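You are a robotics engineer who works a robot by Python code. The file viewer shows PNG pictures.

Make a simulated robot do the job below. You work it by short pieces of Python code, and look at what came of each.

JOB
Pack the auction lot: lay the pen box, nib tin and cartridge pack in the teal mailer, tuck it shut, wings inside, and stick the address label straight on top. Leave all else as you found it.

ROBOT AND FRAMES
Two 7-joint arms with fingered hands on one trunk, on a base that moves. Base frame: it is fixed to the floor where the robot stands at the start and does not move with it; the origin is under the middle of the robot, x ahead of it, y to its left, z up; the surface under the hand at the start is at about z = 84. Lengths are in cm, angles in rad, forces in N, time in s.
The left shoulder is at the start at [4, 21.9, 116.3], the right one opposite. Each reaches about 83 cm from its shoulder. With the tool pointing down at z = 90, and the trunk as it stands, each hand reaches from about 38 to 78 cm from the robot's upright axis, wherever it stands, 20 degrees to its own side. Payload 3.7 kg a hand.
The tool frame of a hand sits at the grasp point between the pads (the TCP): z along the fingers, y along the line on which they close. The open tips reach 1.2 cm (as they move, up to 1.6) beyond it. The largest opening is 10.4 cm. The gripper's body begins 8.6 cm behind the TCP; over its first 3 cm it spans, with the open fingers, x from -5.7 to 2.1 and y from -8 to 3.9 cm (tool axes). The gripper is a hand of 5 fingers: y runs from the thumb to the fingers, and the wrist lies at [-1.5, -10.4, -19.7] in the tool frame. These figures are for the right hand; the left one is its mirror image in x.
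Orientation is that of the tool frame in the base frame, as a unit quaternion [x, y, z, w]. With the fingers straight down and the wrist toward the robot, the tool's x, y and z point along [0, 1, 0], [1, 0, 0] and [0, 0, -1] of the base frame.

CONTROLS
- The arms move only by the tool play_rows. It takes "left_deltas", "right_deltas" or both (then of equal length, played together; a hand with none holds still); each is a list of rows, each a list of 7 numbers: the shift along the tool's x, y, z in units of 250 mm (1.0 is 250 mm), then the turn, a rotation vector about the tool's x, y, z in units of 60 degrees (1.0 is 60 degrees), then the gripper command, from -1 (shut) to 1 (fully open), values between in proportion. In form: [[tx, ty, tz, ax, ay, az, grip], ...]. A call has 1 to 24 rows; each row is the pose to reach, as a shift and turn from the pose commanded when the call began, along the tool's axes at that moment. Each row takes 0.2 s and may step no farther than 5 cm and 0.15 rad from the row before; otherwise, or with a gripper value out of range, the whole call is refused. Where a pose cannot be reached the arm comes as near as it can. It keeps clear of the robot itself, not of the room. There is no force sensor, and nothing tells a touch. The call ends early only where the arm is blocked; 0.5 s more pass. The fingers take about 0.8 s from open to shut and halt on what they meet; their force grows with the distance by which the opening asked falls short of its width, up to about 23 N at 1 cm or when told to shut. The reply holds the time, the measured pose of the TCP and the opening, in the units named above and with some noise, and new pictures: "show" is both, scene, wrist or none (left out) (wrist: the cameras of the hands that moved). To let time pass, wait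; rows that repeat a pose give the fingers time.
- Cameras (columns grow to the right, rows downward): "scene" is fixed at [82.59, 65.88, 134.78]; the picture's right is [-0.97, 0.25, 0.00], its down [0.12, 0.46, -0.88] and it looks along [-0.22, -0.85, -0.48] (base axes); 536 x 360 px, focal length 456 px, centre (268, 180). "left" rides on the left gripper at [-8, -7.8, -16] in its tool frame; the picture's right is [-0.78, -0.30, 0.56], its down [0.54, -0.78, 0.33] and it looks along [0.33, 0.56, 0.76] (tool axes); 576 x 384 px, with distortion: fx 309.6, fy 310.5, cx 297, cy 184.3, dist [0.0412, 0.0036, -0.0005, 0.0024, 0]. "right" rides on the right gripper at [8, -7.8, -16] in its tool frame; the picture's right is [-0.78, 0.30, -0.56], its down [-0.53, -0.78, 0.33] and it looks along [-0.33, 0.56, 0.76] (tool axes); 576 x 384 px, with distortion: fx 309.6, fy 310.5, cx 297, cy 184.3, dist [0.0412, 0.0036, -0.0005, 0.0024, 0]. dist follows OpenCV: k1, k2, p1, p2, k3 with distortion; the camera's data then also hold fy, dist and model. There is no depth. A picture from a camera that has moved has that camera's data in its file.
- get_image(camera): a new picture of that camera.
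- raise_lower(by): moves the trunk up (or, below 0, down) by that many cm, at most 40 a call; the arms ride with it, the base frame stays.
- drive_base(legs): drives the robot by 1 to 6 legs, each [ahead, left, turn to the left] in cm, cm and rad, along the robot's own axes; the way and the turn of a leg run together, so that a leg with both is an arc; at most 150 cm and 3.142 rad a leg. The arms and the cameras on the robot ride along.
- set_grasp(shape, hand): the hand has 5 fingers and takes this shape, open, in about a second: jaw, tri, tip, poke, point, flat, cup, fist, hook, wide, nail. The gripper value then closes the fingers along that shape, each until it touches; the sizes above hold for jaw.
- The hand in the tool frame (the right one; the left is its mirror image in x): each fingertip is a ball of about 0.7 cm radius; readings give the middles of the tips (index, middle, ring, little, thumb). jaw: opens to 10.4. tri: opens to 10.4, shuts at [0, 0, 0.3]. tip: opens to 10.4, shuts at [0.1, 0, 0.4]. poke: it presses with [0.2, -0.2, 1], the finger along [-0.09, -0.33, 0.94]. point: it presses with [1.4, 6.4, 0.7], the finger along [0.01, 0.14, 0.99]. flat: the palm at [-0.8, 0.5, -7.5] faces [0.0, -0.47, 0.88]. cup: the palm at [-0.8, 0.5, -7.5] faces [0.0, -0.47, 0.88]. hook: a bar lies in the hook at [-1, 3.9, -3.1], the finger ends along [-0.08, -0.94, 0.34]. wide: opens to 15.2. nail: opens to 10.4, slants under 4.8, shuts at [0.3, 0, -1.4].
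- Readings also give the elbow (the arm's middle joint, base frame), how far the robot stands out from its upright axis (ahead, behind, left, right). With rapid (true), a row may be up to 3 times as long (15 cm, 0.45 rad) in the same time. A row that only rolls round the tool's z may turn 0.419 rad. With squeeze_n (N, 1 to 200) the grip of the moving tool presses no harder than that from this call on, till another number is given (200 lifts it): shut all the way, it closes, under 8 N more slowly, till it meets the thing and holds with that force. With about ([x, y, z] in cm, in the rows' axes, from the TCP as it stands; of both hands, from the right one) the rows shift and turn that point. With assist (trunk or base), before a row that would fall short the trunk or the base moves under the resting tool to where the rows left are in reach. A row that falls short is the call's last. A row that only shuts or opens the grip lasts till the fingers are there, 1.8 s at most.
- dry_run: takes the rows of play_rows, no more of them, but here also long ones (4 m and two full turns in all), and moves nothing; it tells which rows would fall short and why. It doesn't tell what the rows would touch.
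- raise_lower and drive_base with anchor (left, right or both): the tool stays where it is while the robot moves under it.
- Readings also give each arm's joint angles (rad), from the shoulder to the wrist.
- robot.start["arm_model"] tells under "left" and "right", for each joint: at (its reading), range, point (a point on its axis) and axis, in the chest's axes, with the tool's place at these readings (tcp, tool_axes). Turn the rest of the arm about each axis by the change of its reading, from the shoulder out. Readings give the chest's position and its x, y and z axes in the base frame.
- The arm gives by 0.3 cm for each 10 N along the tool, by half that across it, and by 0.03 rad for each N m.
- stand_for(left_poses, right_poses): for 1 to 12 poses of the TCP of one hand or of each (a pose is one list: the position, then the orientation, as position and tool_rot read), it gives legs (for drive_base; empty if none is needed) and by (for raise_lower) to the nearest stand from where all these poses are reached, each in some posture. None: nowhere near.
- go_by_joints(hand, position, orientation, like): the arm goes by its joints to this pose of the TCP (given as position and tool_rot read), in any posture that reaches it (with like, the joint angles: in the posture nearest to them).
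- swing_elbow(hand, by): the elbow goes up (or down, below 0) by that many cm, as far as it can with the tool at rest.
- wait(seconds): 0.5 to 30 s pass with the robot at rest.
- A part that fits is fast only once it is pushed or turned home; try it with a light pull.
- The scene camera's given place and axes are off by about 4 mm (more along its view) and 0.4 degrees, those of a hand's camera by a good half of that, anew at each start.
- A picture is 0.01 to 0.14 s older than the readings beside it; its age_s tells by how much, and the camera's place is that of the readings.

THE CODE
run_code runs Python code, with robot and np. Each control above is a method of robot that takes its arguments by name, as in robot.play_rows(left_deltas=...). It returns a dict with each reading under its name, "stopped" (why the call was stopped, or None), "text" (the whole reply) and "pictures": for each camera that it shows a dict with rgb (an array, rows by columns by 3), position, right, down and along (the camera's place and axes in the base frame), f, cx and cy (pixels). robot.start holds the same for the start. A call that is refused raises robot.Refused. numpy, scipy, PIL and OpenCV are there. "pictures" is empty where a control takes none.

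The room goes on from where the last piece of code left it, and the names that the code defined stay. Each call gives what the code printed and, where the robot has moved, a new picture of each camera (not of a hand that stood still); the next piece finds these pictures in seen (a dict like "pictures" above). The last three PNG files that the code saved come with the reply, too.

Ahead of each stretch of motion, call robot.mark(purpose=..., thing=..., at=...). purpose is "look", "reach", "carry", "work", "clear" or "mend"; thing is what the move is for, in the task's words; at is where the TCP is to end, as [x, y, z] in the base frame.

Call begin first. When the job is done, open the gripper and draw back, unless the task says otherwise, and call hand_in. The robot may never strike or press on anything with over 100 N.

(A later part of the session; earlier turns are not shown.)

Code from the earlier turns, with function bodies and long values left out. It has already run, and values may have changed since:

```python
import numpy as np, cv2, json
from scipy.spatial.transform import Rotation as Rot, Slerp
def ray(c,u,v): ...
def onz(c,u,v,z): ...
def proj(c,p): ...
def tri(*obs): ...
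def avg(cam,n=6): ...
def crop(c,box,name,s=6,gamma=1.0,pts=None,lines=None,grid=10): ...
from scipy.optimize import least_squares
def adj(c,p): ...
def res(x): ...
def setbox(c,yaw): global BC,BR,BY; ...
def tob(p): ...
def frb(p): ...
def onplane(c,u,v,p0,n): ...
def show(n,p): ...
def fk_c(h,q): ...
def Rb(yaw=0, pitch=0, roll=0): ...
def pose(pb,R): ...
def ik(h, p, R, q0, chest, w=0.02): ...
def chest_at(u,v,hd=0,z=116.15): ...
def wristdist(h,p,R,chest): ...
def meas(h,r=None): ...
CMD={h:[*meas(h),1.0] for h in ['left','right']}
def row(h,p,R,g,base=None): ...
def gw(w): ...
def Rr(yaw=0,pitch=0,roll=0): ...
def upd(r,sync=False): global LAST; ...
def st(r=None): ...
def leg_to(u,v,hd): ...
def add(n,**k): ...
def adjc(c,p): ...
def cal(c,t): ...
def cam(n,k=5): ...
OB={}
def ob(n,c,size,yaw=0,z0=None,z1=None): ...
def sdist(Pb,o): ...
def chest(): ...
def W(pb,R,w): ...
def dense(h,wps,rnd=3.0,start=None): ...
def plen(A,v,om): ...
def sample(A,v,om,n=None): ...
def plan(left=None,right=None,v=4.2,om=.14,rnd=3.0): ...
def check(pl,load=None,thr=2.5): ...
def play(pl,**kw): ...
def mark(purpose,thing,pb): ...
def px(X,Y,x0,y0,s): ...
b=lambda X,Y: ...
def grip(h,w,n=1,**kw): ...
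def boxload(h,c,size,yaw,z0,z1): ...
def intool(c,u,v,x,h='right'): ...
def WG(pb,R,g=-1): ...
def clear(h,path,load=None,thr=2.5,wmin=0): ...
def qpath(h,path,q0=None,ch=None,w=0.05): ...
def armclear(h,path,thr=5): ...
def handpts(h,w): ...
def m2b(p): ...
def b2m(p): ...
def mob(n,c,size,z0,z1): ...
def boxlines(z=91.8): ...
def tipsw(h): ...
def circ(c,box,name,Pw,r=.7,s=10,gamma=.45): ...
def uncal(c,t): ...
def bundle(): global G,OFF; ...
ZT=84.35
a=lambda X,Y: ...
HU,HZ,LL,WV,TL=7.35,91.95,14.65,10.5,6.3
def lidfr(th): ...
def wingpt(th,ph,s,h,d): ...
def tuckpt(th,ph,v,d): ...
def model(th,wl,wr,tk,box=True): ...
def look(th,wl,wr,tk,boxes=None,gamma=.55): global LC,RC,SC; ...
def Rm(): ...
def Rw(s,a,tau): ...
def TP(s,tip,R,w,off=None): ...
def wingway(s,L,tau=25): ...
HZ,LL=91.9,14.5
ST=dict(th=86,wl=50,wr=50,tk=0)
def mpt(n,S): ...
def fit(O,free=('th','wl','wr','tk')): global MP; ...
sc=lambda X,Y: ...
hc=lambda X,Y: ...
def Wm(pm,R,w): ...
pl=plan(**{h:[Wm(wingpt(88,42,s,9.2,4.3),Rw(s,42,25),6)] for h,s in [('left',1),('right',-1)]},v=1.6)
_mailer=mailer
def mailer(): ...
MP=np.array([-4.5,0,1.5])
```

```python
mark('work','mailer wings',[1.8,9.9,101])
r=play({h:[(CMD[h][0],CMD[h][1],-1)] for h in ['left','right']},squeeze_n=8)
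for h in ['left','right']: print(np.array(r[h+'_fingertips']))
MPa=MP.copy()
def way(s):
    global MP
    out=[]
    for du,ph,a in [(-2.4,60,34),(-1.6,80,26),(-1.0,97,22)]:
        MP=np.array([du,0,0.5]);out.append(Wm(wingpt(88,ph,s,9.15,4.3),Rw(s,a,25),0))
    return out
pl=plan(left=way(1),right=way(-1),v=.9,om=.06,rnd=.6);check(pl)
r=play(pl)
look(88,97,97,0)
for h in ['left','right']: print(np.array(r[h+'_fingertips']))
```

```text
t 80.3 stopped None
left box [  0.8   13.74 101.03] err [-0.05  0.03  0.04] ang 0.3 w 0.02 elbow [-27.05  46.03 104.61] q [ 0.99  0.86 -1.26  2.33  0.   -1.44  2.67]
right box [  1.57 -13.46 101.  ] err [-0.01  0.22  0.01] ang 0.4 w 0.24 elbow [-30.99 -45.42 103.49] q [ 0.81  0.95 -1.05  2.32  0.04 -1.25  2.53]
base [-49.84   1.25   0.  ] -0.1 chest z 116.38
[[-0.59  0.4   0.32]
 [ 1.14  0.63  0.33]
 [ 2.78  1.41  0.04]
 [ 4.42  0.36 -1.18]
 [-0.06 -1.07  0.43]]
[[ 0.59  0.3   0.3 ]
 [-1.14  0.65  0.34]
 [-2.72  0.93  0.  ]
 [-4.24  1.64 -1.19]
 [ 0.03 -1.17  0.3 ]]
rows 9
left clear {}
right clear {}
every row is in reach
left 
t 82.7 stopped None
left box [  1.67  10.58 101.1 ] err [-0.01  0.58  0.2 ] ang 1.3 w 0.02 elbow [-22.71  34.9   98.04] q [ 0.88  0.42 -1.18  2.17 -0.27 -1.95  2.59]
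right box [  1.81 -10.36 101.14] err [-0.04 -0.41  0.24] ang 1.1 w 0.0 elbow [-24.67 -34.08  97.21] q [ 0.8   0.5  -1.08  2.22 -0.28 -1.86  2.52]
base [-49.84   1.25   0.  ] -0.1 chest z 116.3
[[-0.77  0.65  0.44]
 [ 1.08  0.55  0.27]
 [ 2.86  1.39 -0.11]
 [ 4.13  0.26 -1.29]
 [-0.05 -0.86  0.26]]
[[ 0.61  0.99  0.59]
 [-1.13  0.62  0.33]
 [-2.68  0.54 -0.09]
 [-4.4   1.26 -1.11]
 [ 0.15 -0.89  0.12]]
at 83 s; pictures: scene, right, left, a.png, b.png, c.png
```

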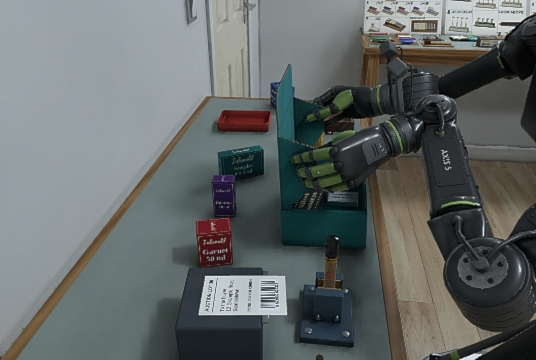

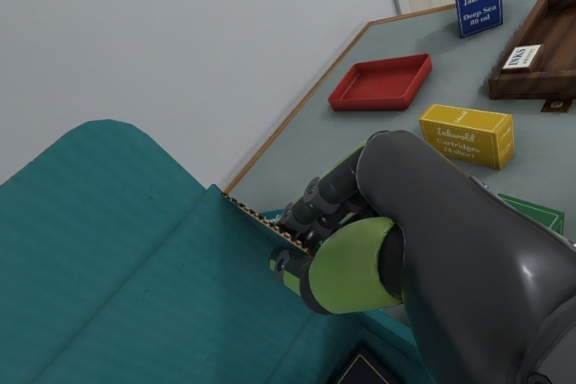

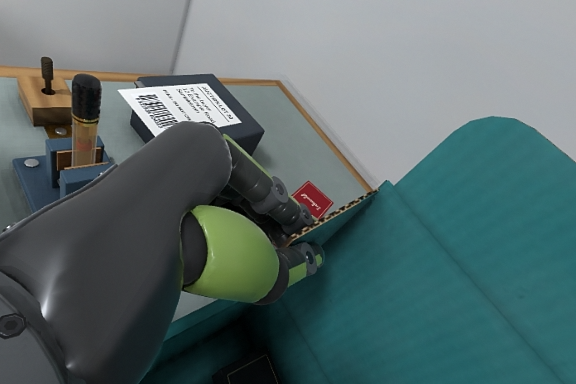

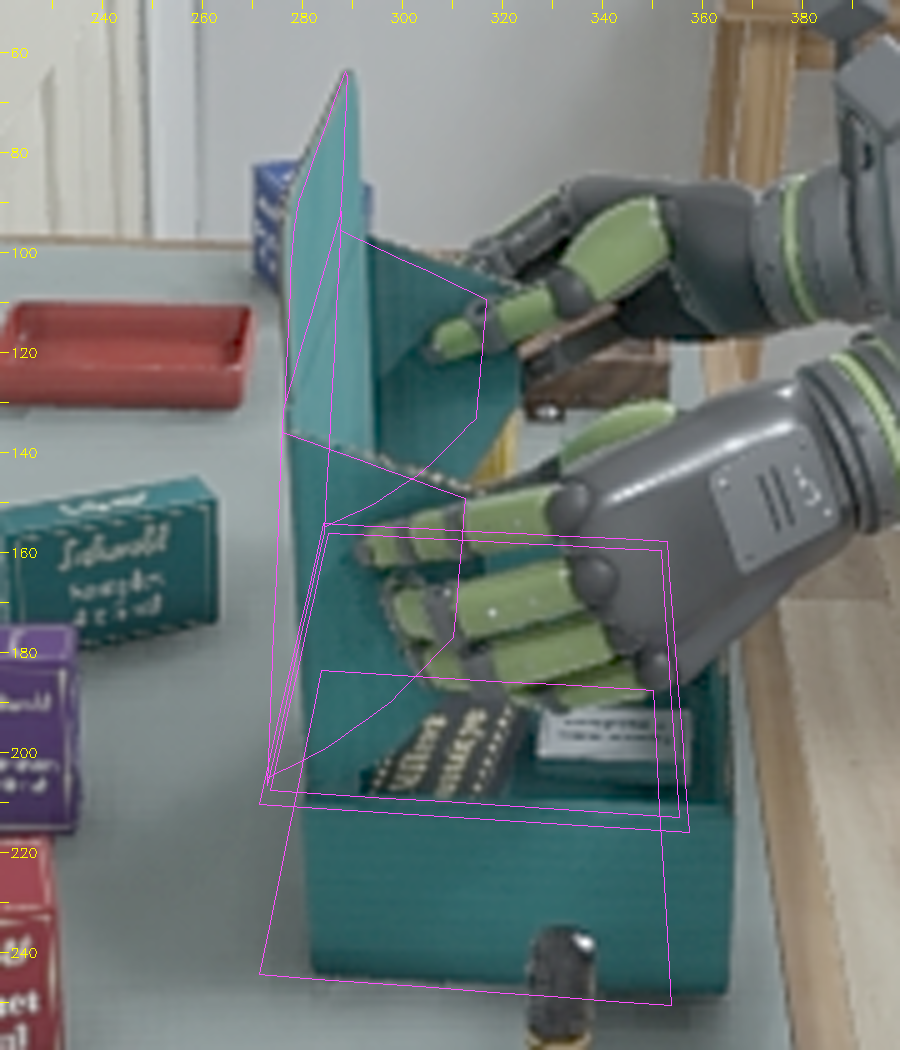

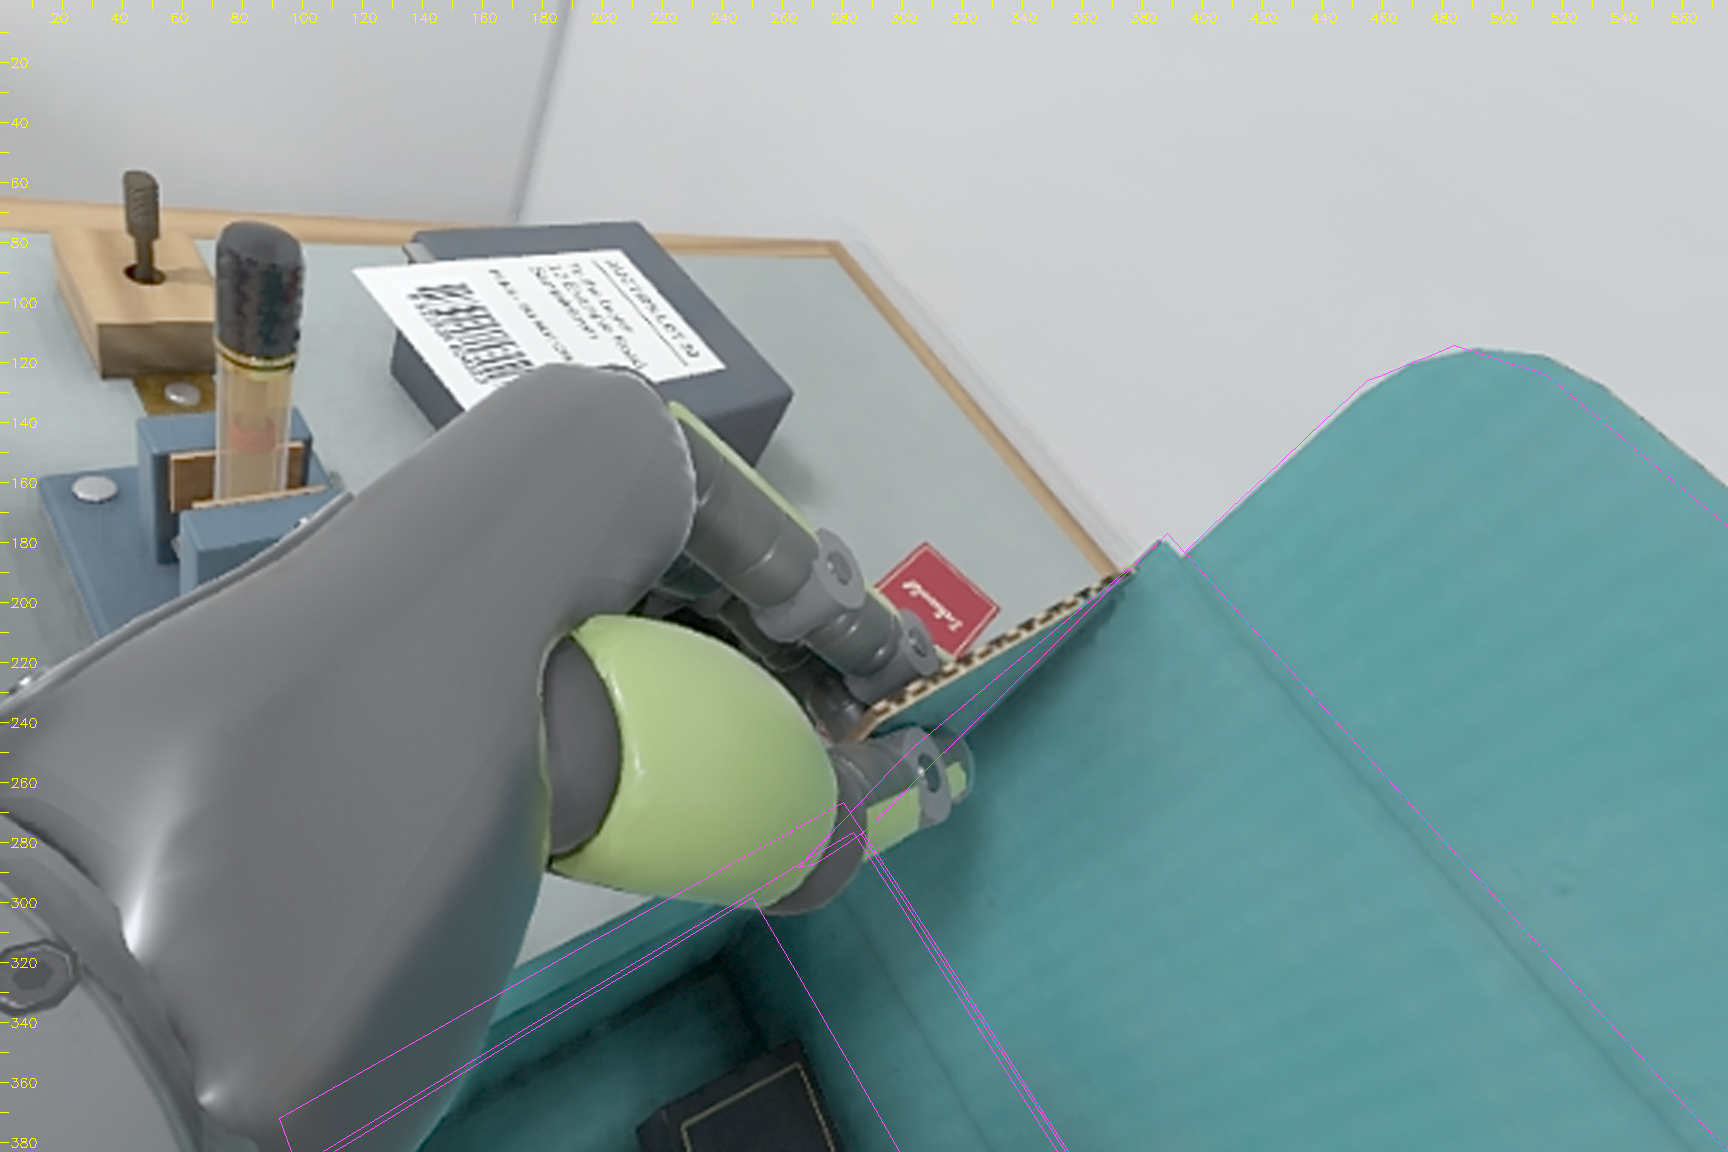

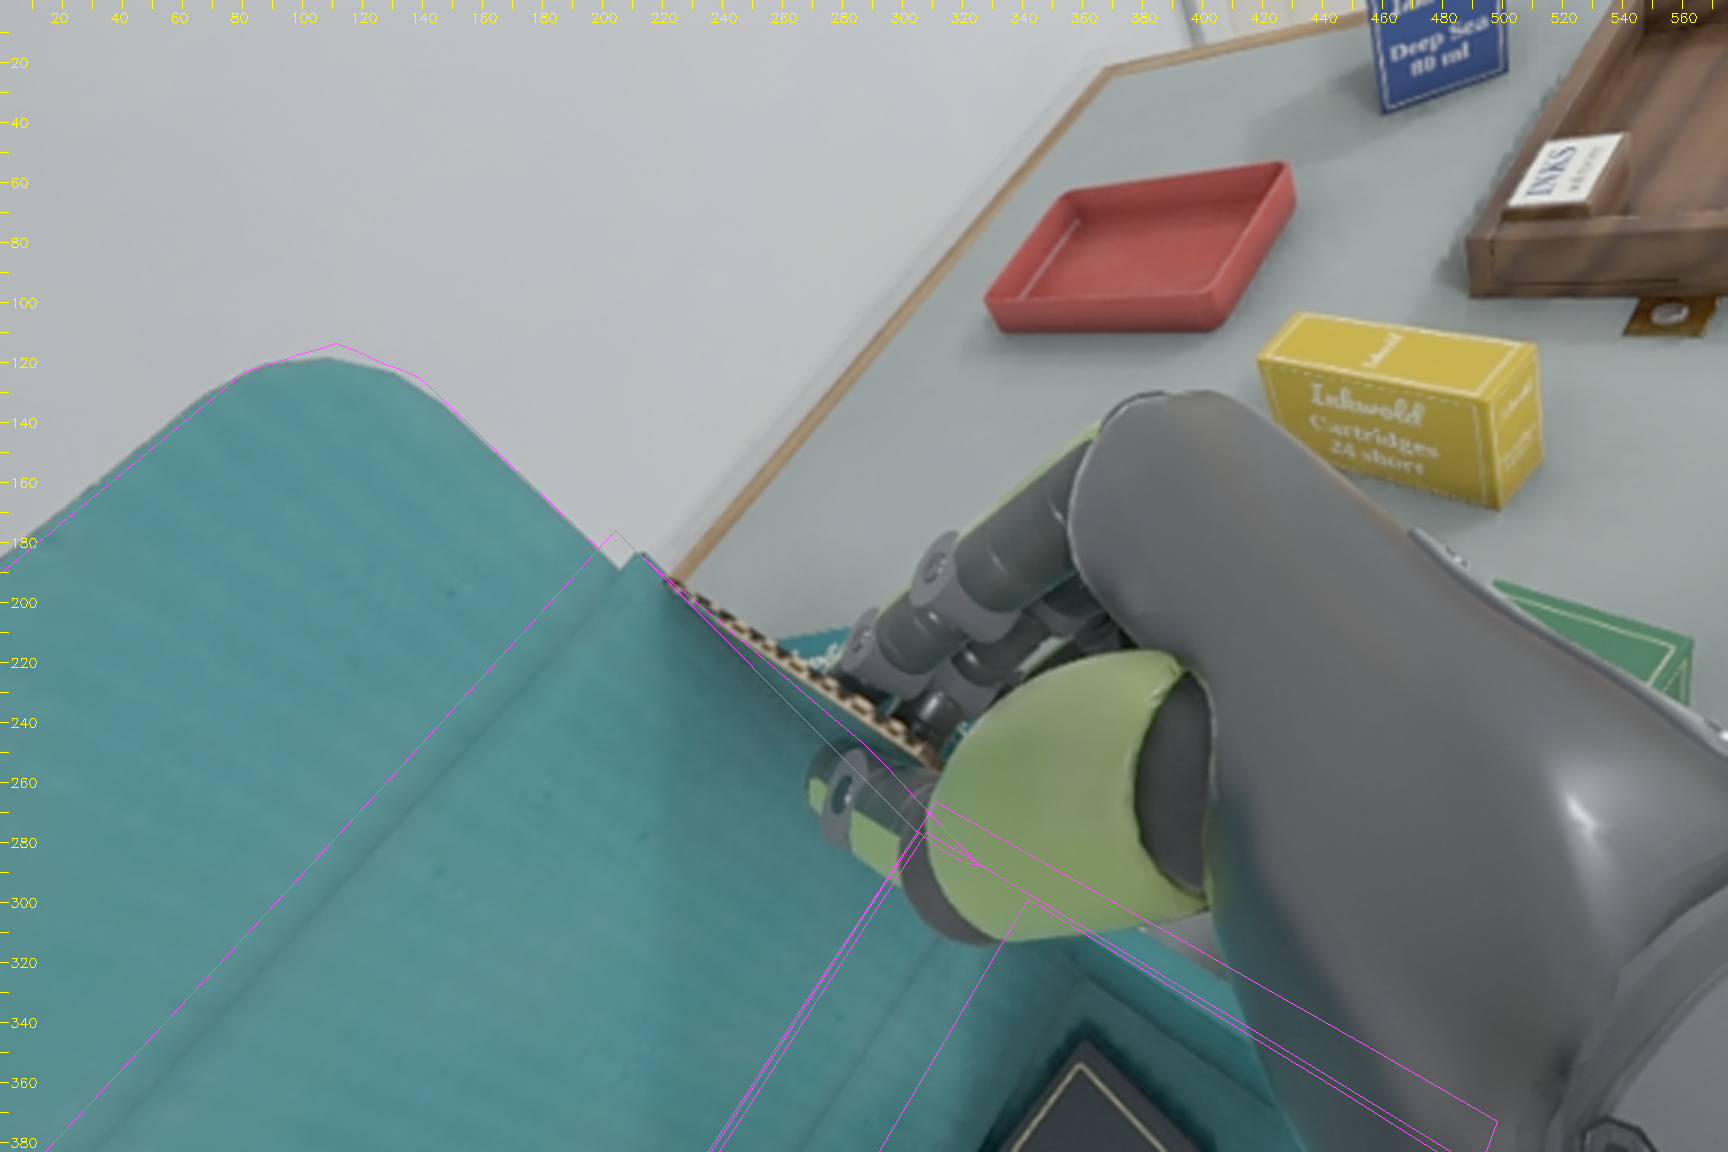

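```python
ST.update(th=90,wl=90,wr=90,tk=0);MP=np.array([-2.5,0,0.5])
fit([(SC,'LBt',sc(303,797)),(SC,'LFt',sc(738,818)),(SC,'LFb',sc(727,993)),(SC,'LBb',sc(313,972)),(LC,'lidL',hc(1163,540)),(RC,'lidR',hc(643,552)),
     (LC,'wtipL',hc(875,717)),(RC,'wtipR',hc(925,752)),(SC,('wrootL','wtipL'),sc(480,487)),(SC,('wrootR','wtipR'),sc(470,268)),(SC,'wrootL',sc(292,433)),(SC,'wrootR',sc(370,236))],free=('th','wl','wr'))
for h in ['left','right']: print(b2m(tob(tipsw(h))),b2m(tob(meas(h)[0])))
print(mpt('wtipL',ST),mpt('wtipR',ST),mpt('wrootL',ST))
```

```text
MP [-3.08 -0.04 -0.95] {'th': np.float64(93.0), 'wl': np.float64(90.8), 'wr': np.float64(95.0), 'tk': 0} cost 8.7
[[  5.47  11.07 101.61]
 [  4.56  11.28 100.01]
 [  3.81  12.43  98.55]
 [  1.92  11.89  97.89]
 [  4.53   9.79 101.04]] [  4.58  10.69 101.1 ]
[[  6.17 -10.85 101.45]
 [  5.14 -10.88  99.98]
 [  4.16 -11.21  98.74]
 [  2.92 -12.5   97.61]
 [  4.88  -9.35 101.22]] [  5.06 -10.24 101.14]
[  1.76  10.41 103.71] [  1.78  -9.96 103.71] [  8.07  10.5  105.58]
at 83 s; pictures: none, as the robot has not moved
```

```python
F3=[(5.5,11.0,101.4,25,3.2),(5.0,9.7,101.3,32,3.2),(4.8,8.2,101.2,39,3.2)]
pl=plan(left=wingway(1,F3),right=wingway(-1,F3),v=.9,om=.06,rnd=.5)
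check(pl)
mark('work','mailer wings',tob(pl['left'][-1][0]))
r=play(pl,squeeze_n=200)
look(92,140,140,0)
for h in ['left','right']: print(b2m(tob(tipsw(h))))
```

```text
rows 8
left clear {}
right clear {}
every row is in reach
left 
t 84.8 stopped None
left box [ -0.11   6.8  100.95] err [-0.01  0.08  0.12] ang 0.2 w 3.11 elbow [-25.26  37.7   97.39] q [ 0.8   0.53 -1.11  2.28 -0.17 -1.63  2.46]
right box [ -0.12  -6.8  100.79] err [ 0.2   0.08 -0.04] ang 0.4 w 3.29 elbow [-26.51 -36.55  97.03] q [ 0.74  0.59 -1.05  2.32 -0.18 -1.62  2.45]
base [-49.84   1.24   0.  ] -0.1 chest z 116.37
[[  4.61   8.06 101.32]
 [  4.26   8.84  99.81]
 [  3.37   9.38  98.39]
 [  2.19  10.59  97.59]
 [  1.51   4.92 100.76]]
[[  4.85  -8.05 101.18]
 [  4.42  -8.68  99.66]
 [  3.69  -9.23  98.33]
 [  2.4  -10.61  97.39]
 [  1.79  -4.71 100.71]]
at 85 s; pictures: scene, right, left, a.png, b.png, c.png
```

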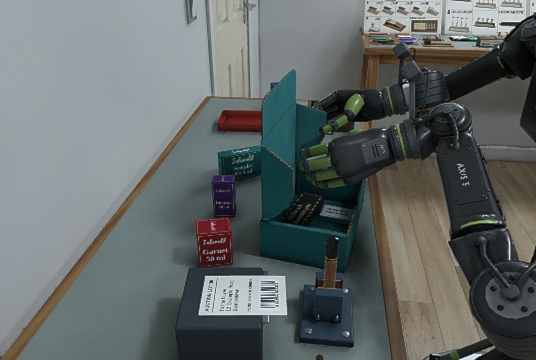

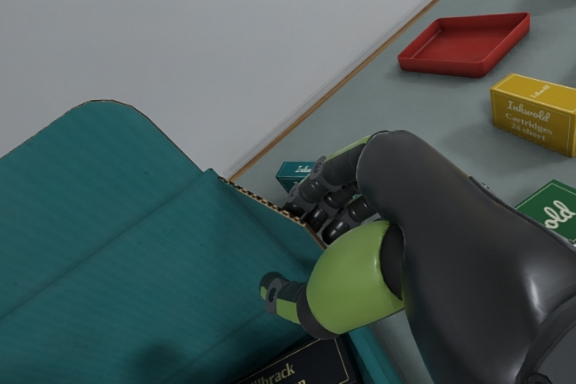

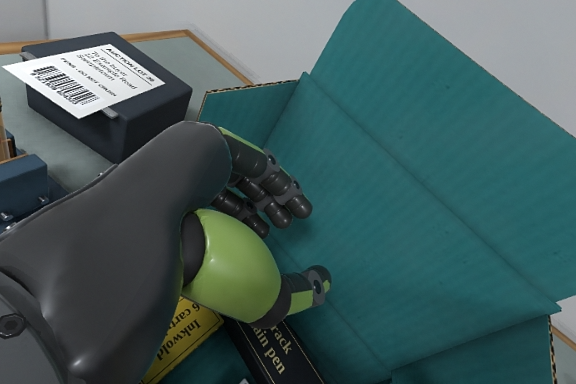

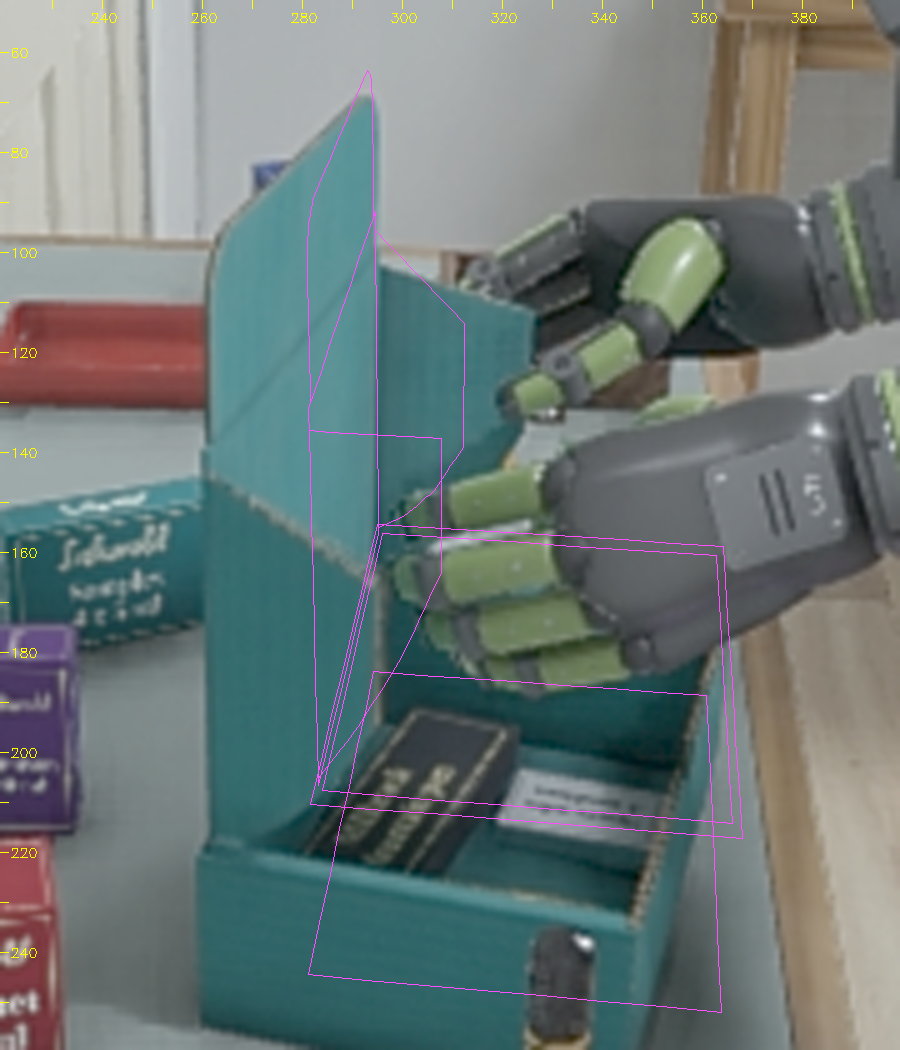

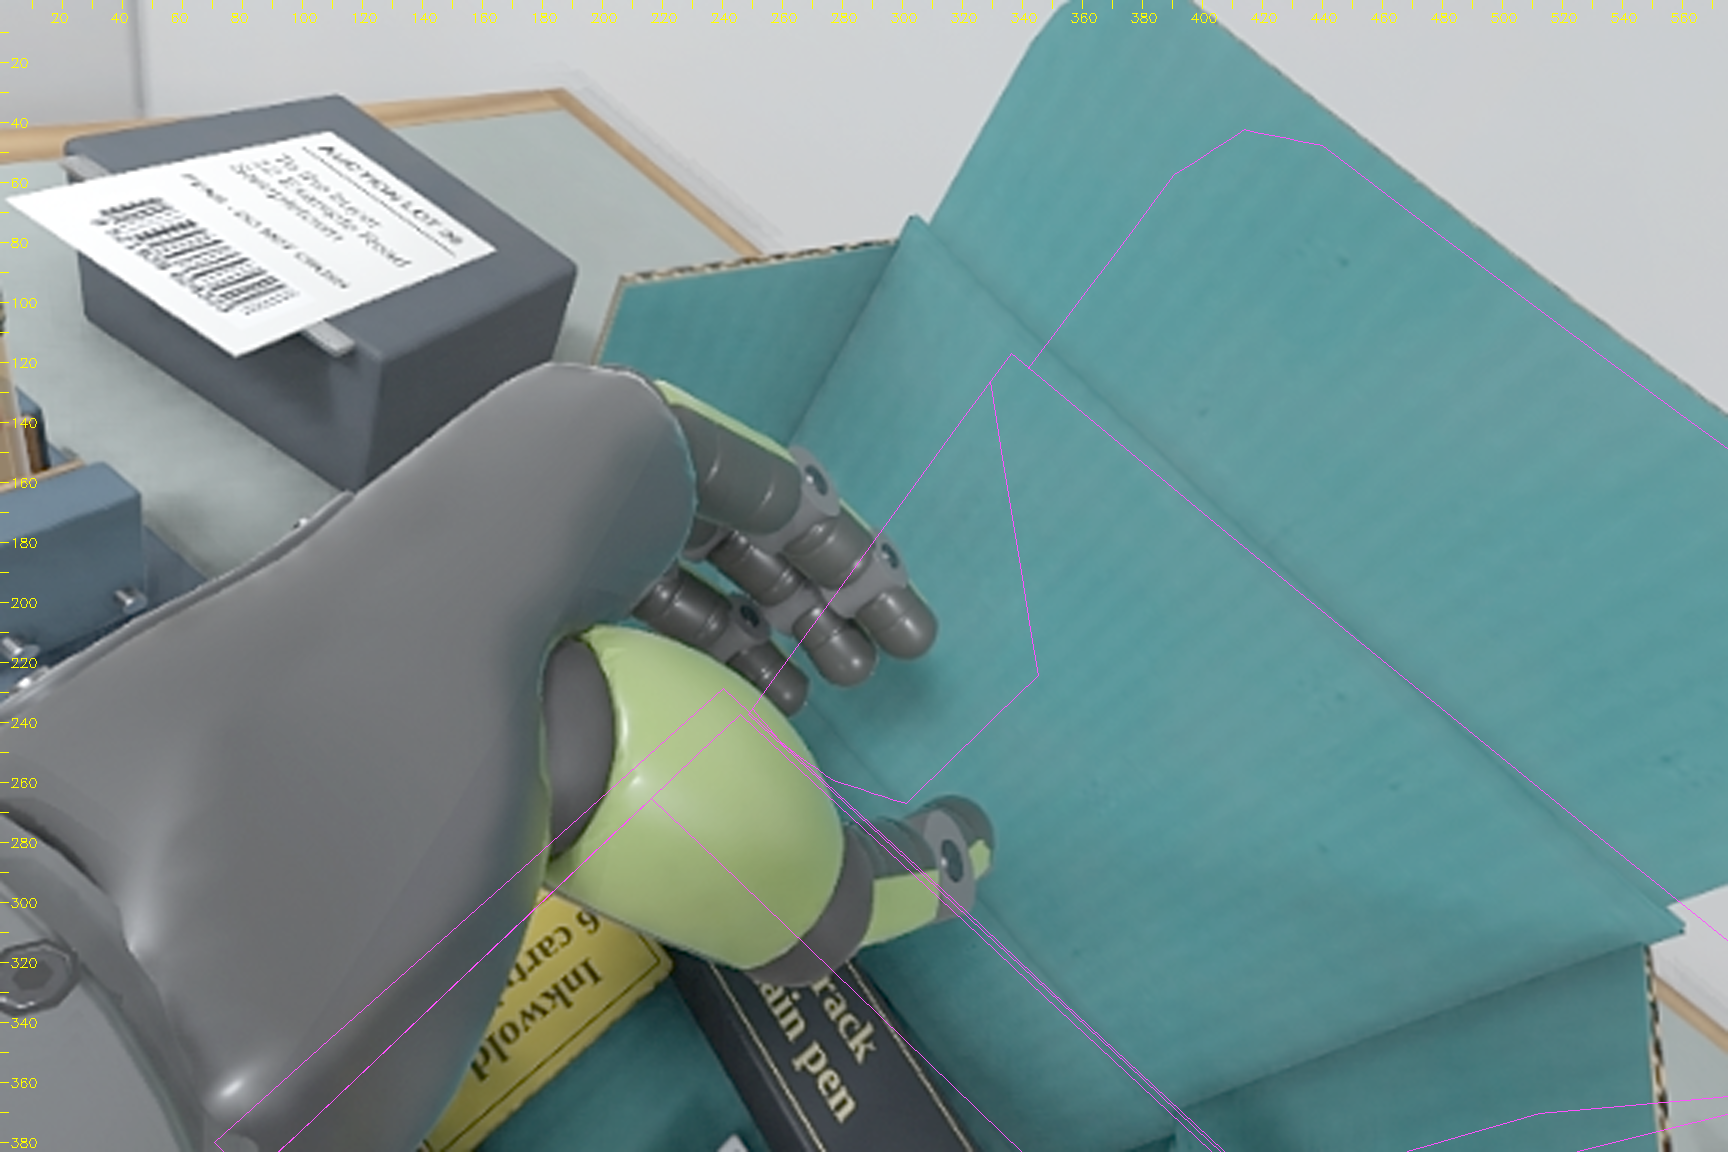

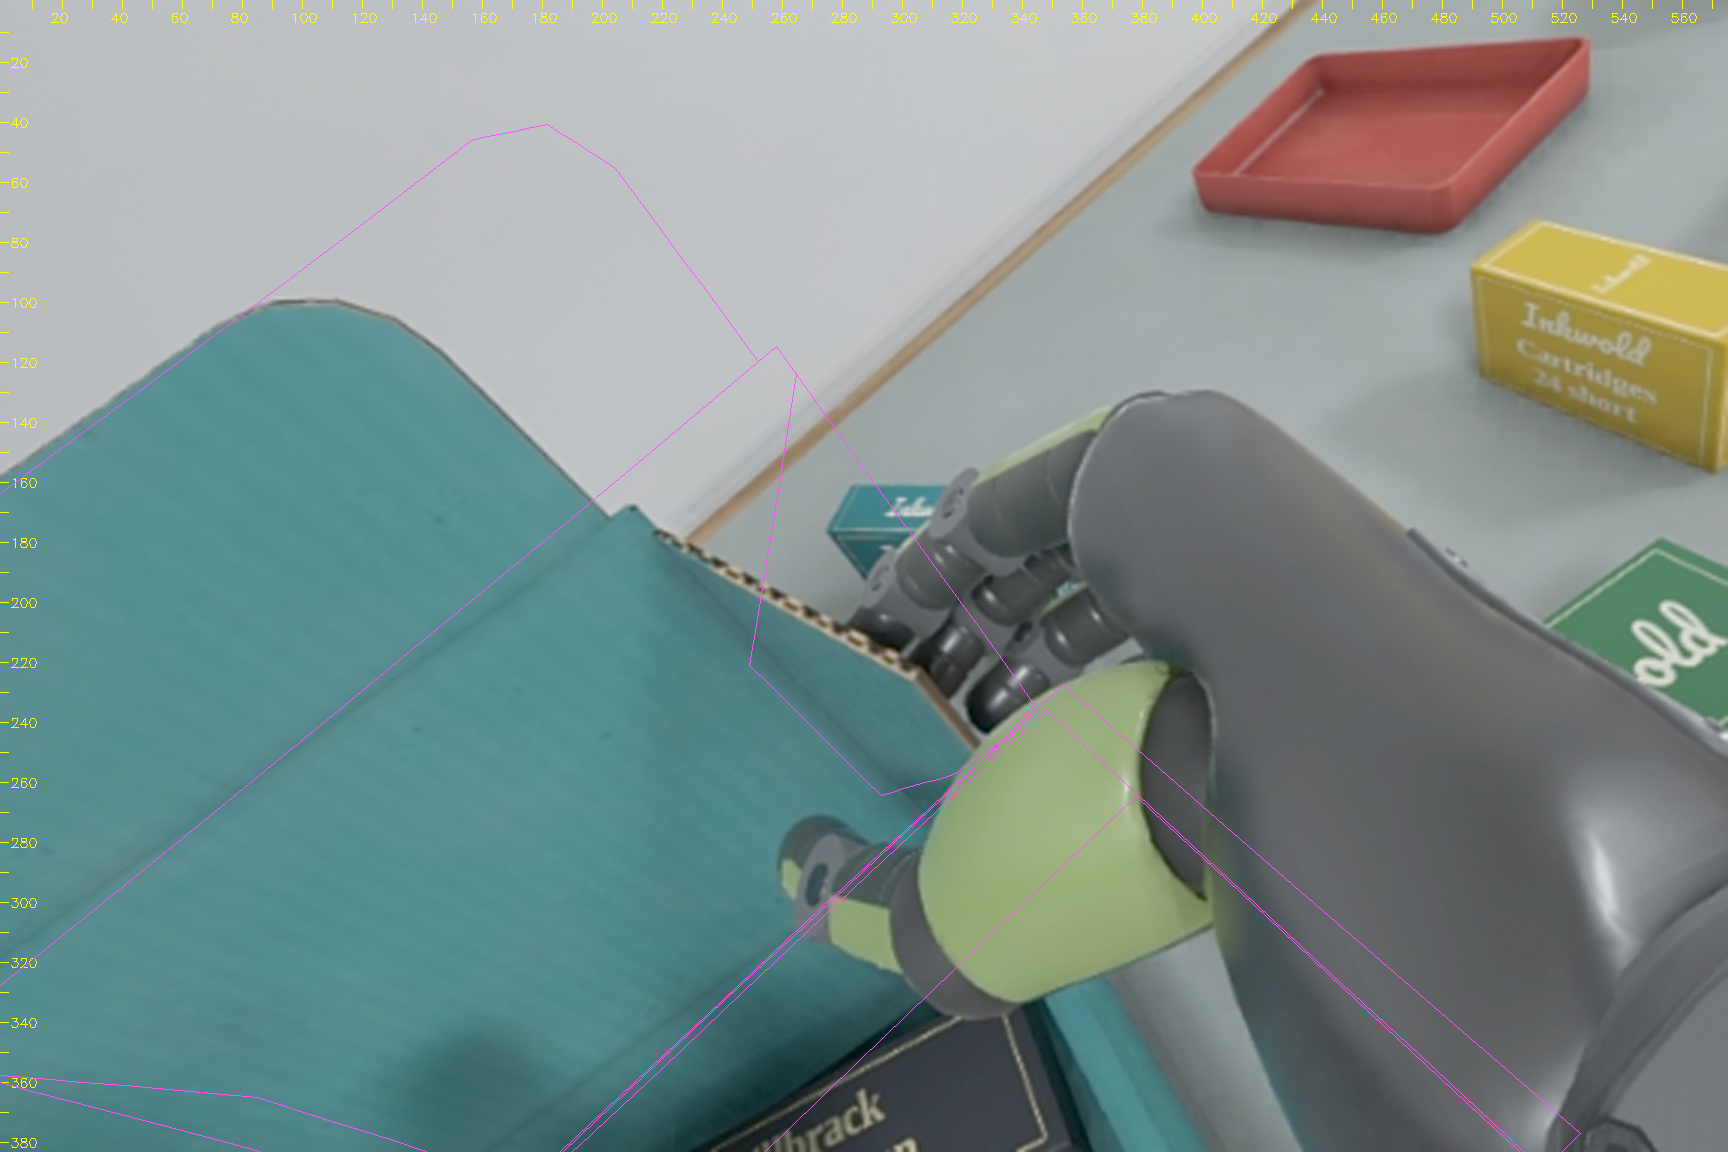

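```python
ST.update(th=92,wl=80,wr=90,tk=0);MP=np.array([-1,4,-10.])
fit([(SC,'LBt',sc(198,853)),(SC,'LFt',sc(640,925)),(SC,'LBb',sc(201,1025)),(LC,'lidL',hc(915,215)),(RC,'lidR',hc(634,505)),(LC,'lidR',hc(1686,930)),
     (LC,'wtipL',hc(622,280)),(RC,'wtipR',hc(918,672)),(SC,'wtipL',sc(380,577)),(SC,'wtipR',sc(535,313)),(LC,('wrootR','wtipR'),hc(1665,1145)),(SC,'wrootL',sc(208,470)),(SC,'wrootR',sc(380,266))],free=('th','wl','wr'))
for h in ['left','right']: print(b2m(tob(tipsw(h))),b2m(tob(meas(h)[0])))
print([m2b(mpt(k,ST)) for k in ['LFb','LBb','RFb','RBb']])
M=model(ST['th'],ST['wl'],ST['wr'],0);crop(SC,(220,50,400,290),'a.png',s=5,gamma=.55,lines=M)
```

```text
MP [-1.42  5.22 -9.87] {'th': np.float64(89.1), 'wl': np.float64(70.8), 'wr': np.float64(64.1), 'tk': 0} cost 6.1
[[  2.57   3.22 101.32]
 [  2.1    3.93  99.81]
 [  1.13   4.33  98.39]
 [ -0.21   5.34  97.59]
 [ -0.01  -0.37 100.76]] [  1.02   1.78 100.95]
[[  5.3  -12.67 101.18]
 [  4.98 -13.35  99.66]
 [  4.34 -14.01  98.33]
 [  3.28 -15.57  97.39]
 [  1.76  -9.84 100.71]] [  3.34 -11.62 100.79]
[array([-6.82, 17.93, 84.35]), array([ 7.96, 15.36, 84.35]), array([-10.8 ,  -4.92,  84.35]), array([ 3.98, -7.49, 84.35])]
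at 85 s; pictures: a.png
```

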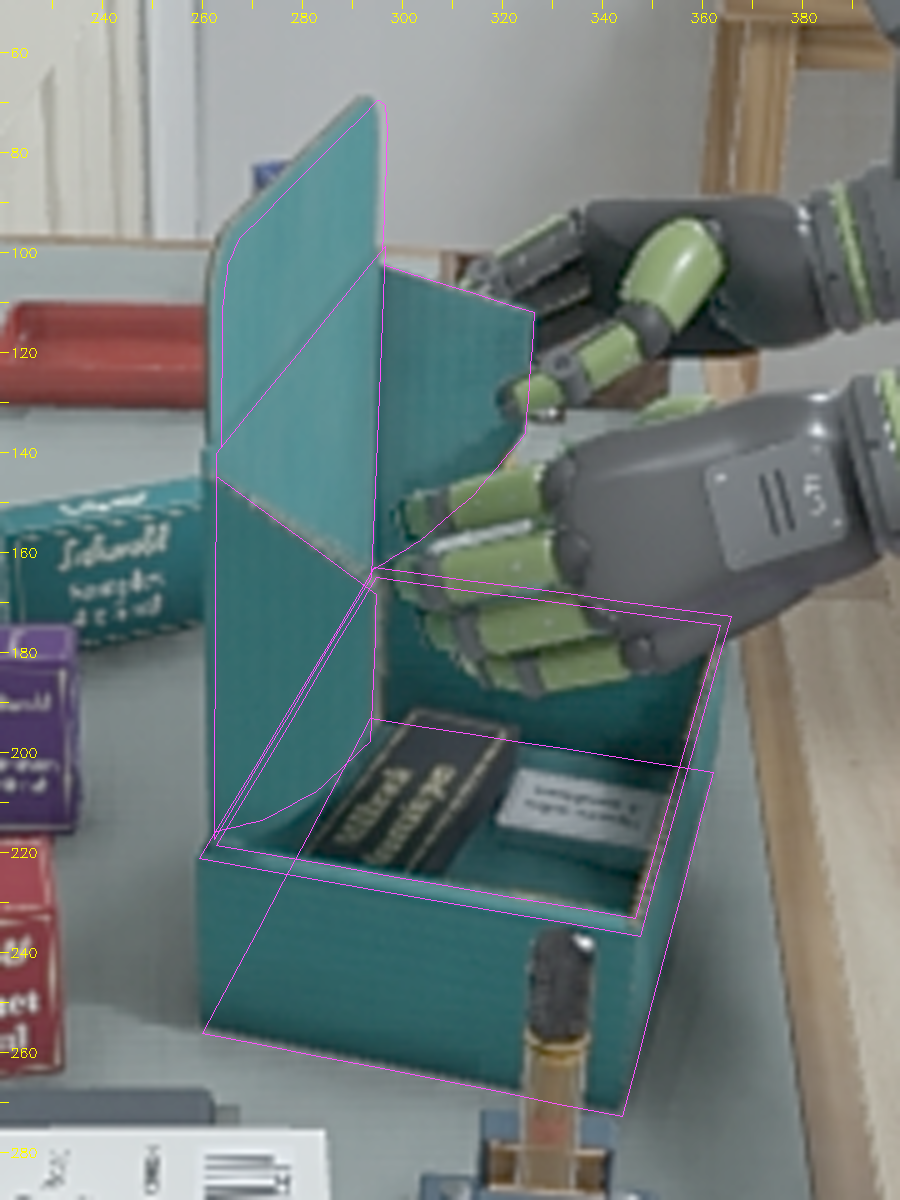

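```python
mailer()
def Rf(s,ph,tau):
    f,t=np.radians([ph,tau]);z=np.array([np.sin(f)*np.cos(t),-s*np.cos(f)*np.cos(t),-np.sin(t)]);y=np.array([-np.cos(f),-s*np.sin(f),0])
    return Rm()@np.array([np.cross(y,z),y,z]).T
def panels(th,wl,wr,tk):
    def pan(n,a,e1,l1,e2,l2):
        Rz=Rot.from_euler('z',MP[2],degrees=True).as_matrix();e1=np.array(e1,float);e2=np.array(e2,float)
        OB[n]=(m2b(a+e1*l1/2+e2*l2/2),np.array([l1/2,l2/2,.15]),Rz@np.array([e1,e2,np.cross(e1,e2)]).T)
    o,e,n=lidfr(th);pan('lid',o-[0,WV,0],e,LL,[0,1,0],2*WV)
    a=tuckpt(th,tk,-10,0);pan('tuck',a,tuckpt(th,tk,-10,1)-a,6.3,[0,1,0],20)
    for s,k,p in [(1,'L',wl),(-1,'R',wr)]:
        a=wingpt(th,p,s,4.5,0);pan('wing'+k,a,wingpt(th,p,s,4.5,1)-a,6.2,e,7.7)
panels(89,70.8,64,0)
ob('tap',(-5,42.5),(5,6),0,ZT,92)
def pre(s,ph,back,w=5):
    R=Rf(s,ph,40);p,_,g=Wm(wingpt(89.5,ph,s,9.3,5.0),R,w);return (p-R[:,2]*back,R,g)
pr,Rr_,_=CMD['right'];pl_,Rl_,_=CMD['left']
wR=[(pr+Rm()@[-4.3,-2.3,1.2],Rr_,gw(4)),W([-5,-13,105],Rb(-8,50,22),4.5),W([-5,-11,107],Rb(50,25,-22),5),pre(-1,65,6),pre(-1,65,0)]
wL=[(pl_+Rm()@[-4,3,2],Rl_,gw(4)),W([-4.5,16,106],Rb(8,50,-22),4.5),W([-3,19,107.5],Rb(-60,25,22),5),pre(1,70,6),pre(1,70,0)]
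for w in (wL,wR):
    K=[CMD['left' if w is wL else 'right']]+w
    print([round(np.degrees(Rot.from_matrix(a[1].T@b[1]).magnitude())) for a,b in zip(K[:-1],K[1:])],round(np.degrees(Rot.from_matrix(K[0][1].T@K[-1][1]).magnitude())))
```

```text
[0, 65, 57, 64, 0] 175
[0, 66, 51, 60, 0] 168
at 85 s; pictures: none, as the robot has not moved
```

```python
pl=plan(left=wL,right=wR,rnd=2.5,om=.145)
check(pl,thr=2);armclear('left',pl['left']);armclear('right',pl['right'])
def handhand(pl):
    best=(99,0)
    for i,(a,b) in enumerate(zip(pl['left'],pl['right'])):
        A=handpts('left',max(0,(a[2]+1)*5.2));B=handpts('right',max(0,(b[2]+1)*5.2))
        pa=a[0]+A[:,:3]@a[1].T;pb=b[0]+B[:,:3]@b[1].T
        d=(np.linalg.norm(pa[:,None]-pb[None],axis=2)-A[:,3][:,None]-B[:,3][None]).min()
        if d<best[0]: best=(round(d,1),i)
    print('hand-hand',best)
handhand(pl)
MPnow=MP.copy()
def foldway(s,L):
    global MP
    out=[]
    for mp,ph,al in L:
        MP=np.array(mp,float);out.append(Wm(wingpt(89.5,ph,s,9.3,4.9),Rf(s,al,40),0))
    MP=MPnow.copy();return out
FL=[(MPnow*.5,80,79),([0,0,0],92,90),([0,0,0],112,105),([0,0,0],132,120)]
full={h:pl[h][1::2]+[pl[h][-1]]+foldway(s,FL) for h,s in [('left',1),('right',-1)]}
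check(full,thr=-5);handhand(full);armclear('left',full['left']);armclear('right',full['right'])
```

```text
rows 27
left clear {}
right clear {'wingR': (0.6, 0)}
left hand would fall short: row 5, 6, 7, 8, 9, 10, 11 (row 5: joint 4 at its end (1 is at the shoulder); short by 0.7 cm and 0.087 rad; another posture of the arm reaches the last pose; with assist the robot looks for a place from which the rows are in reach)
right hand would fall short: row 4, 5, 6, 7, 8, 9, 10, 11, 12, 13 (row 4: joint 4 at its end (1 is at the shoulder); short by 0.7 cm and 0.122 rad; another posture of the arm reaches the last pose; with assist the robot looks for a place from which the rows are in reach)
left 
left arm {} ikerr 1.98 elbow end [-27.87  49.41 118.44] q [ 1.71  1.02 -1.8   1.7   2.5  -0.72 -2.19]
right arm {} ikerr 2.27 elbow end [-27.77 -20.96  90.35] q [ 0.54  0.01  0.03  2.09  0.89 -1.82 -1.56]
hand-hand (np.float64(9.9), 0)
rows 18
left clear {}
right clear {}
left hand would fall short: row 3, 4, 5, 6 (row 3: joint 4 at its end (1 is at the shoulder); short by 0.7 cm and 0.087 rad; another posture of the arm reaches the last pose; with assist the robot looks for a place from which the rows are in reach)
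right hand would fall short: row 2, 3, 4, 5, 6, 7, 8 (row 2: joint 4 at its end (1 is at the shoulder); short by 0.5 cm and 0.07 rad; another posture of the arm reaches the last pose; with assist the robot looks for a place from which the rows are in reach)
left 
hand-hand (np.float64(-0.0), 17)
left arm {} ikerr 8.12 elbow end [-21.02  37.67 129.91] q [ 2.12  0.5  -2.54  2.1   2.83  0.76 -1.67]
right arm {} ikerr 2.24 elbow end [-27.85 -17.24  90.48] q [ 0.55 -0.08 -0.35  2.1  -0.02 -1.61 -0.96]
at 85 s; pictures: scene
```

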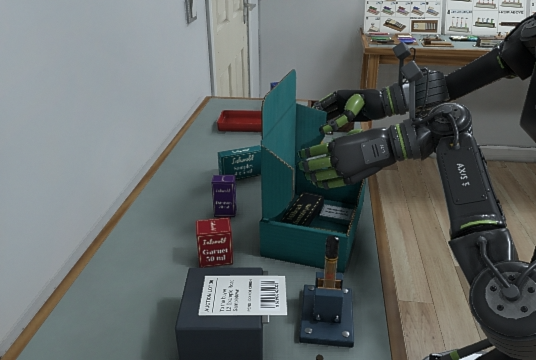

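```python
wR=[(pr+Rm()@[-3.6,-2.0,1.8],Rr_,gw(4)),W([-3,-12,106],Rb(-10,25,25),4),W([-3.5,-10,108],Rb(40,12,-15),4.5),pre(-1,65,6),pre(-1,65,0)]
wL=[(pl_+Rm()@[-2,2,2],Rl_,gw(4)),W([-3,13,106.5],Rb(10,25,-25),4),W([-1.5,17,108.5],Rb(-50,12,15),4.5),pre(1,70,6),pre(1,70,0)]
pl=plan(left=wL,right=wR,rnd=2.5,om=.145)
check(pl,thr=2);armclear('left',pl['left']);armclear('right',pl['right']);handhand(pl)
FL=[(MPnow*.5,80,79),([0,0,0],92,89),([0,0,0],113,100),([0,0,0],135,108)]
full={h:pl[h][1::2]+[pl[h][-1]]+foldway(s,FL) for h,s in [('left',1),('right',-1)]}
check(full,thr=-5);handhand(full)
for h,s in [('left',1),('right',-1)]:
    print(qpath(h,pl[h]+sample(dense(h,foldway(s,FL),start=pl[h][-1]),1,.05))[::3])
```

```text
rows 27
left clear {}
right clear {'wingR': (0.6, 0)}
every row is in reach
left 
left arm {} ikerr 0.0 elbow end [-27.98  48.47 108.94] q [ 1.12  0.96 -1.    1.7   2.02 -0.99 -1.9 ]
right arm {} ikerr 0.5 elbow end [-27.91 -41.86 101.34] q [ 0.8   0.78 -0.65  2.09  1.3  -1.05 -1.17]
hand-hand (np.float64(9.9), 0)
rows 18
left clear {}
right clear {}
every row is in reach
left 
hand-hand (np.float64(1.8), 17)
[[  0.8    0.56  -1.09   2.34  -0.14  -1.65   2.44   0.    27.65 -25.41  38.88  97.81]
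 [  0.95   0.75  -1.07   2.43   0.12  -1.56   2.13   0.    25.11 -25.59  43.75 103.05]
 [  1.13   0.88  -1.08   2.44   0.38  -1.45   1.75   0.    24.93 -26.1   46.67 107.96]
 [  1.26   0.99  -1.09   2.37   0.67  -1.22   1.29   0.    26.86 -27.84  49.01 111.62]
 [  1.39   1.04  -1.12   2.23   1.01  -1.08   0.7    0.    30.44 -28.52  49.82 114.08]
 [  1.46   1.03  -1.13   2.11   1.3   -1.07   0.12   0.    33.73 -28.15  49.65 115.32]
 [  1.36   1.12  -1.11   2.08   1.53  -0.86  -0.5    0.    34.45 -30.79  51.19 114.07]
 [  1.23   1.14  -1.03   1.98   1.87  -0.85  -1.24   0.    36.84 -31.86  51.57 112.51]
 [  1.14   1.06  -0.96   1.81   2.06  -1.01  -1.85   0.    40.98 -30.18  50.26 110.31]
 [  1.12   0.97  -1.01   1.73   1.99  -0.96  -1.85   0.    42.7  -28.07  48.55 109.  ]
 [  1.15   0.98  -1.07   1.86   1.79  -0.81  -1.56   0.    39.77 -28.14  48.72 109.43]
 [  1.17   0.95  -1.12   1.97   1.47  -0.74  -1.17   0.    37.15 -27.43  48.24 109.56]
 [  1.16   0.88  -1.12   2.05   1.11  -0.8   -0.78   0.    35.12 -25.98  46.8  108.63]
 [  1.14   0.79  -1.1    2.1    0.84  -0.95  -0.49   0.    34.01 -24.16  44.59 107.3 ]
 [  1.13   0.67  -1.11   2.09   0.65  -1.12  -0.3    0.    34.08 -22.09  41.69 106.24]
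 [  1.14   0.58  -1.12   2.06   0.55  -1.23  -0.2    0.    34.86 -20.66  39.34 105.78]]
[[  0.73   0.62  -1.04   2.39  -0.17  -1.66   2.44   0.    26.1  -27.16 -37.38  97.14]
 [  0.46   0.47  -0.58   2.48  -0.06  -1.59   1.69   0.5   23.11 -31.52 -33.82  91.45]
 [  0.52   0.49  -0.41   2.47   0.21  -1.59   1.22   0.    23.85 -30.14 -34.69  92.8 ]
 [  0.7    0.6   -0.44   2.41   0.49  -1.59   0.92   0.    25.66 -27.31 -37.71  97.3 ]
 [  0.9    0.62  -0.52   2.32   0.71  -1.63   0.61   0.    28.11 -24.23 -38.12 101.34]
 [  1.05   0.61  -0.62   2.24   0.88  -1.67   0.3    0.    30.28 -21.94 -37.61 104.56]
 [  0.96   0.72  -0.6    2.29   0.97  -1.43  -0.09   0.    28.81 -24.75 -40.39 103.58]
 [  0.87   0.81  -0.58   2.3    1.14  -1.21  -0.55   0.    28.76 -27.47 -42.74 103.27]
 [  0.82   0.84  -0.6    2.2    1.33  -1.09  -1.08   0.    31.27 -28.69 -43.3  102.59]
 [  0.8    0.78  -0.65   2.09   1.27  -1.05  -1.14   0.    34.06 -27.9  -41.83 101.31]
 [  0.8    0.76  -0.65   2.1    1.12  -1.06  -0.99   0.    33.91 -27.73 -41.52 101.08]
 [  0.81   0.72  -0.66   2.1    0.94  -1.11  -0.83   0.    33.83 -26.99 -40.44 100.54]
 [  0.82   0.62  -0.7    2.12   0.72  -1.22  -0.65   0.    33.34 -25.43 -37.92  99.54]
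 [  0.85   0.52  -0.75   2.1    0.54  -1.33  -0.52   0.    33.87 -23.75 -35.    98.89]]
at 85 s; pictures: scene
```

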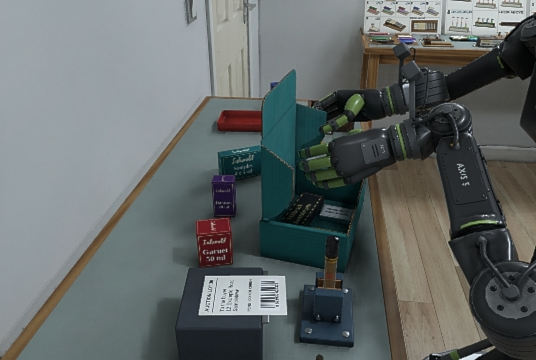

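```python
wR2=wR[:3]+[pre(-1,65,4.5)];wL2=wL[:3]+[pre(1,70,4.5)]
pl=plan(left=wL2,right=wR2,rnd=2.5,om=.147)
if len(pl['left'])>24: print(len(pl['left']))
check(pl,thr=2)
mark('mend','mailer wings',tob(pre(1,70,0)[0]))
r=play(pl)
look(89,71,64,0)
```

```text
26
rows 26
left clear {}
right clear {'wingR': (0.6, 0)}
every row is in reach
left 
t 91.9 stopped None
left box [  0.26  18.57 103.97] err [ 0.04  0.04 -0.08] ang 0.3 w 4.85 elbow [-30.86  50.48 111.65] q [ 1.17  1.09 -1.01  1.82  2.09 -0.99 -1.86]
right box [ -4.24  -8.51 103.95] err [-0.03  0.07 -0.1 ] ang 0.2 w 5.01 elbow [-29.97 -47.61 114.01] q [ 1.38  1.09 -1.3   2.22  1.44 -0.68 -0.97]
base [-49.84   1.25   0.  ] -0.1 chest z 116.51
at 92 s; pictures: scene, right, left, a.png, b.png, c.png
```

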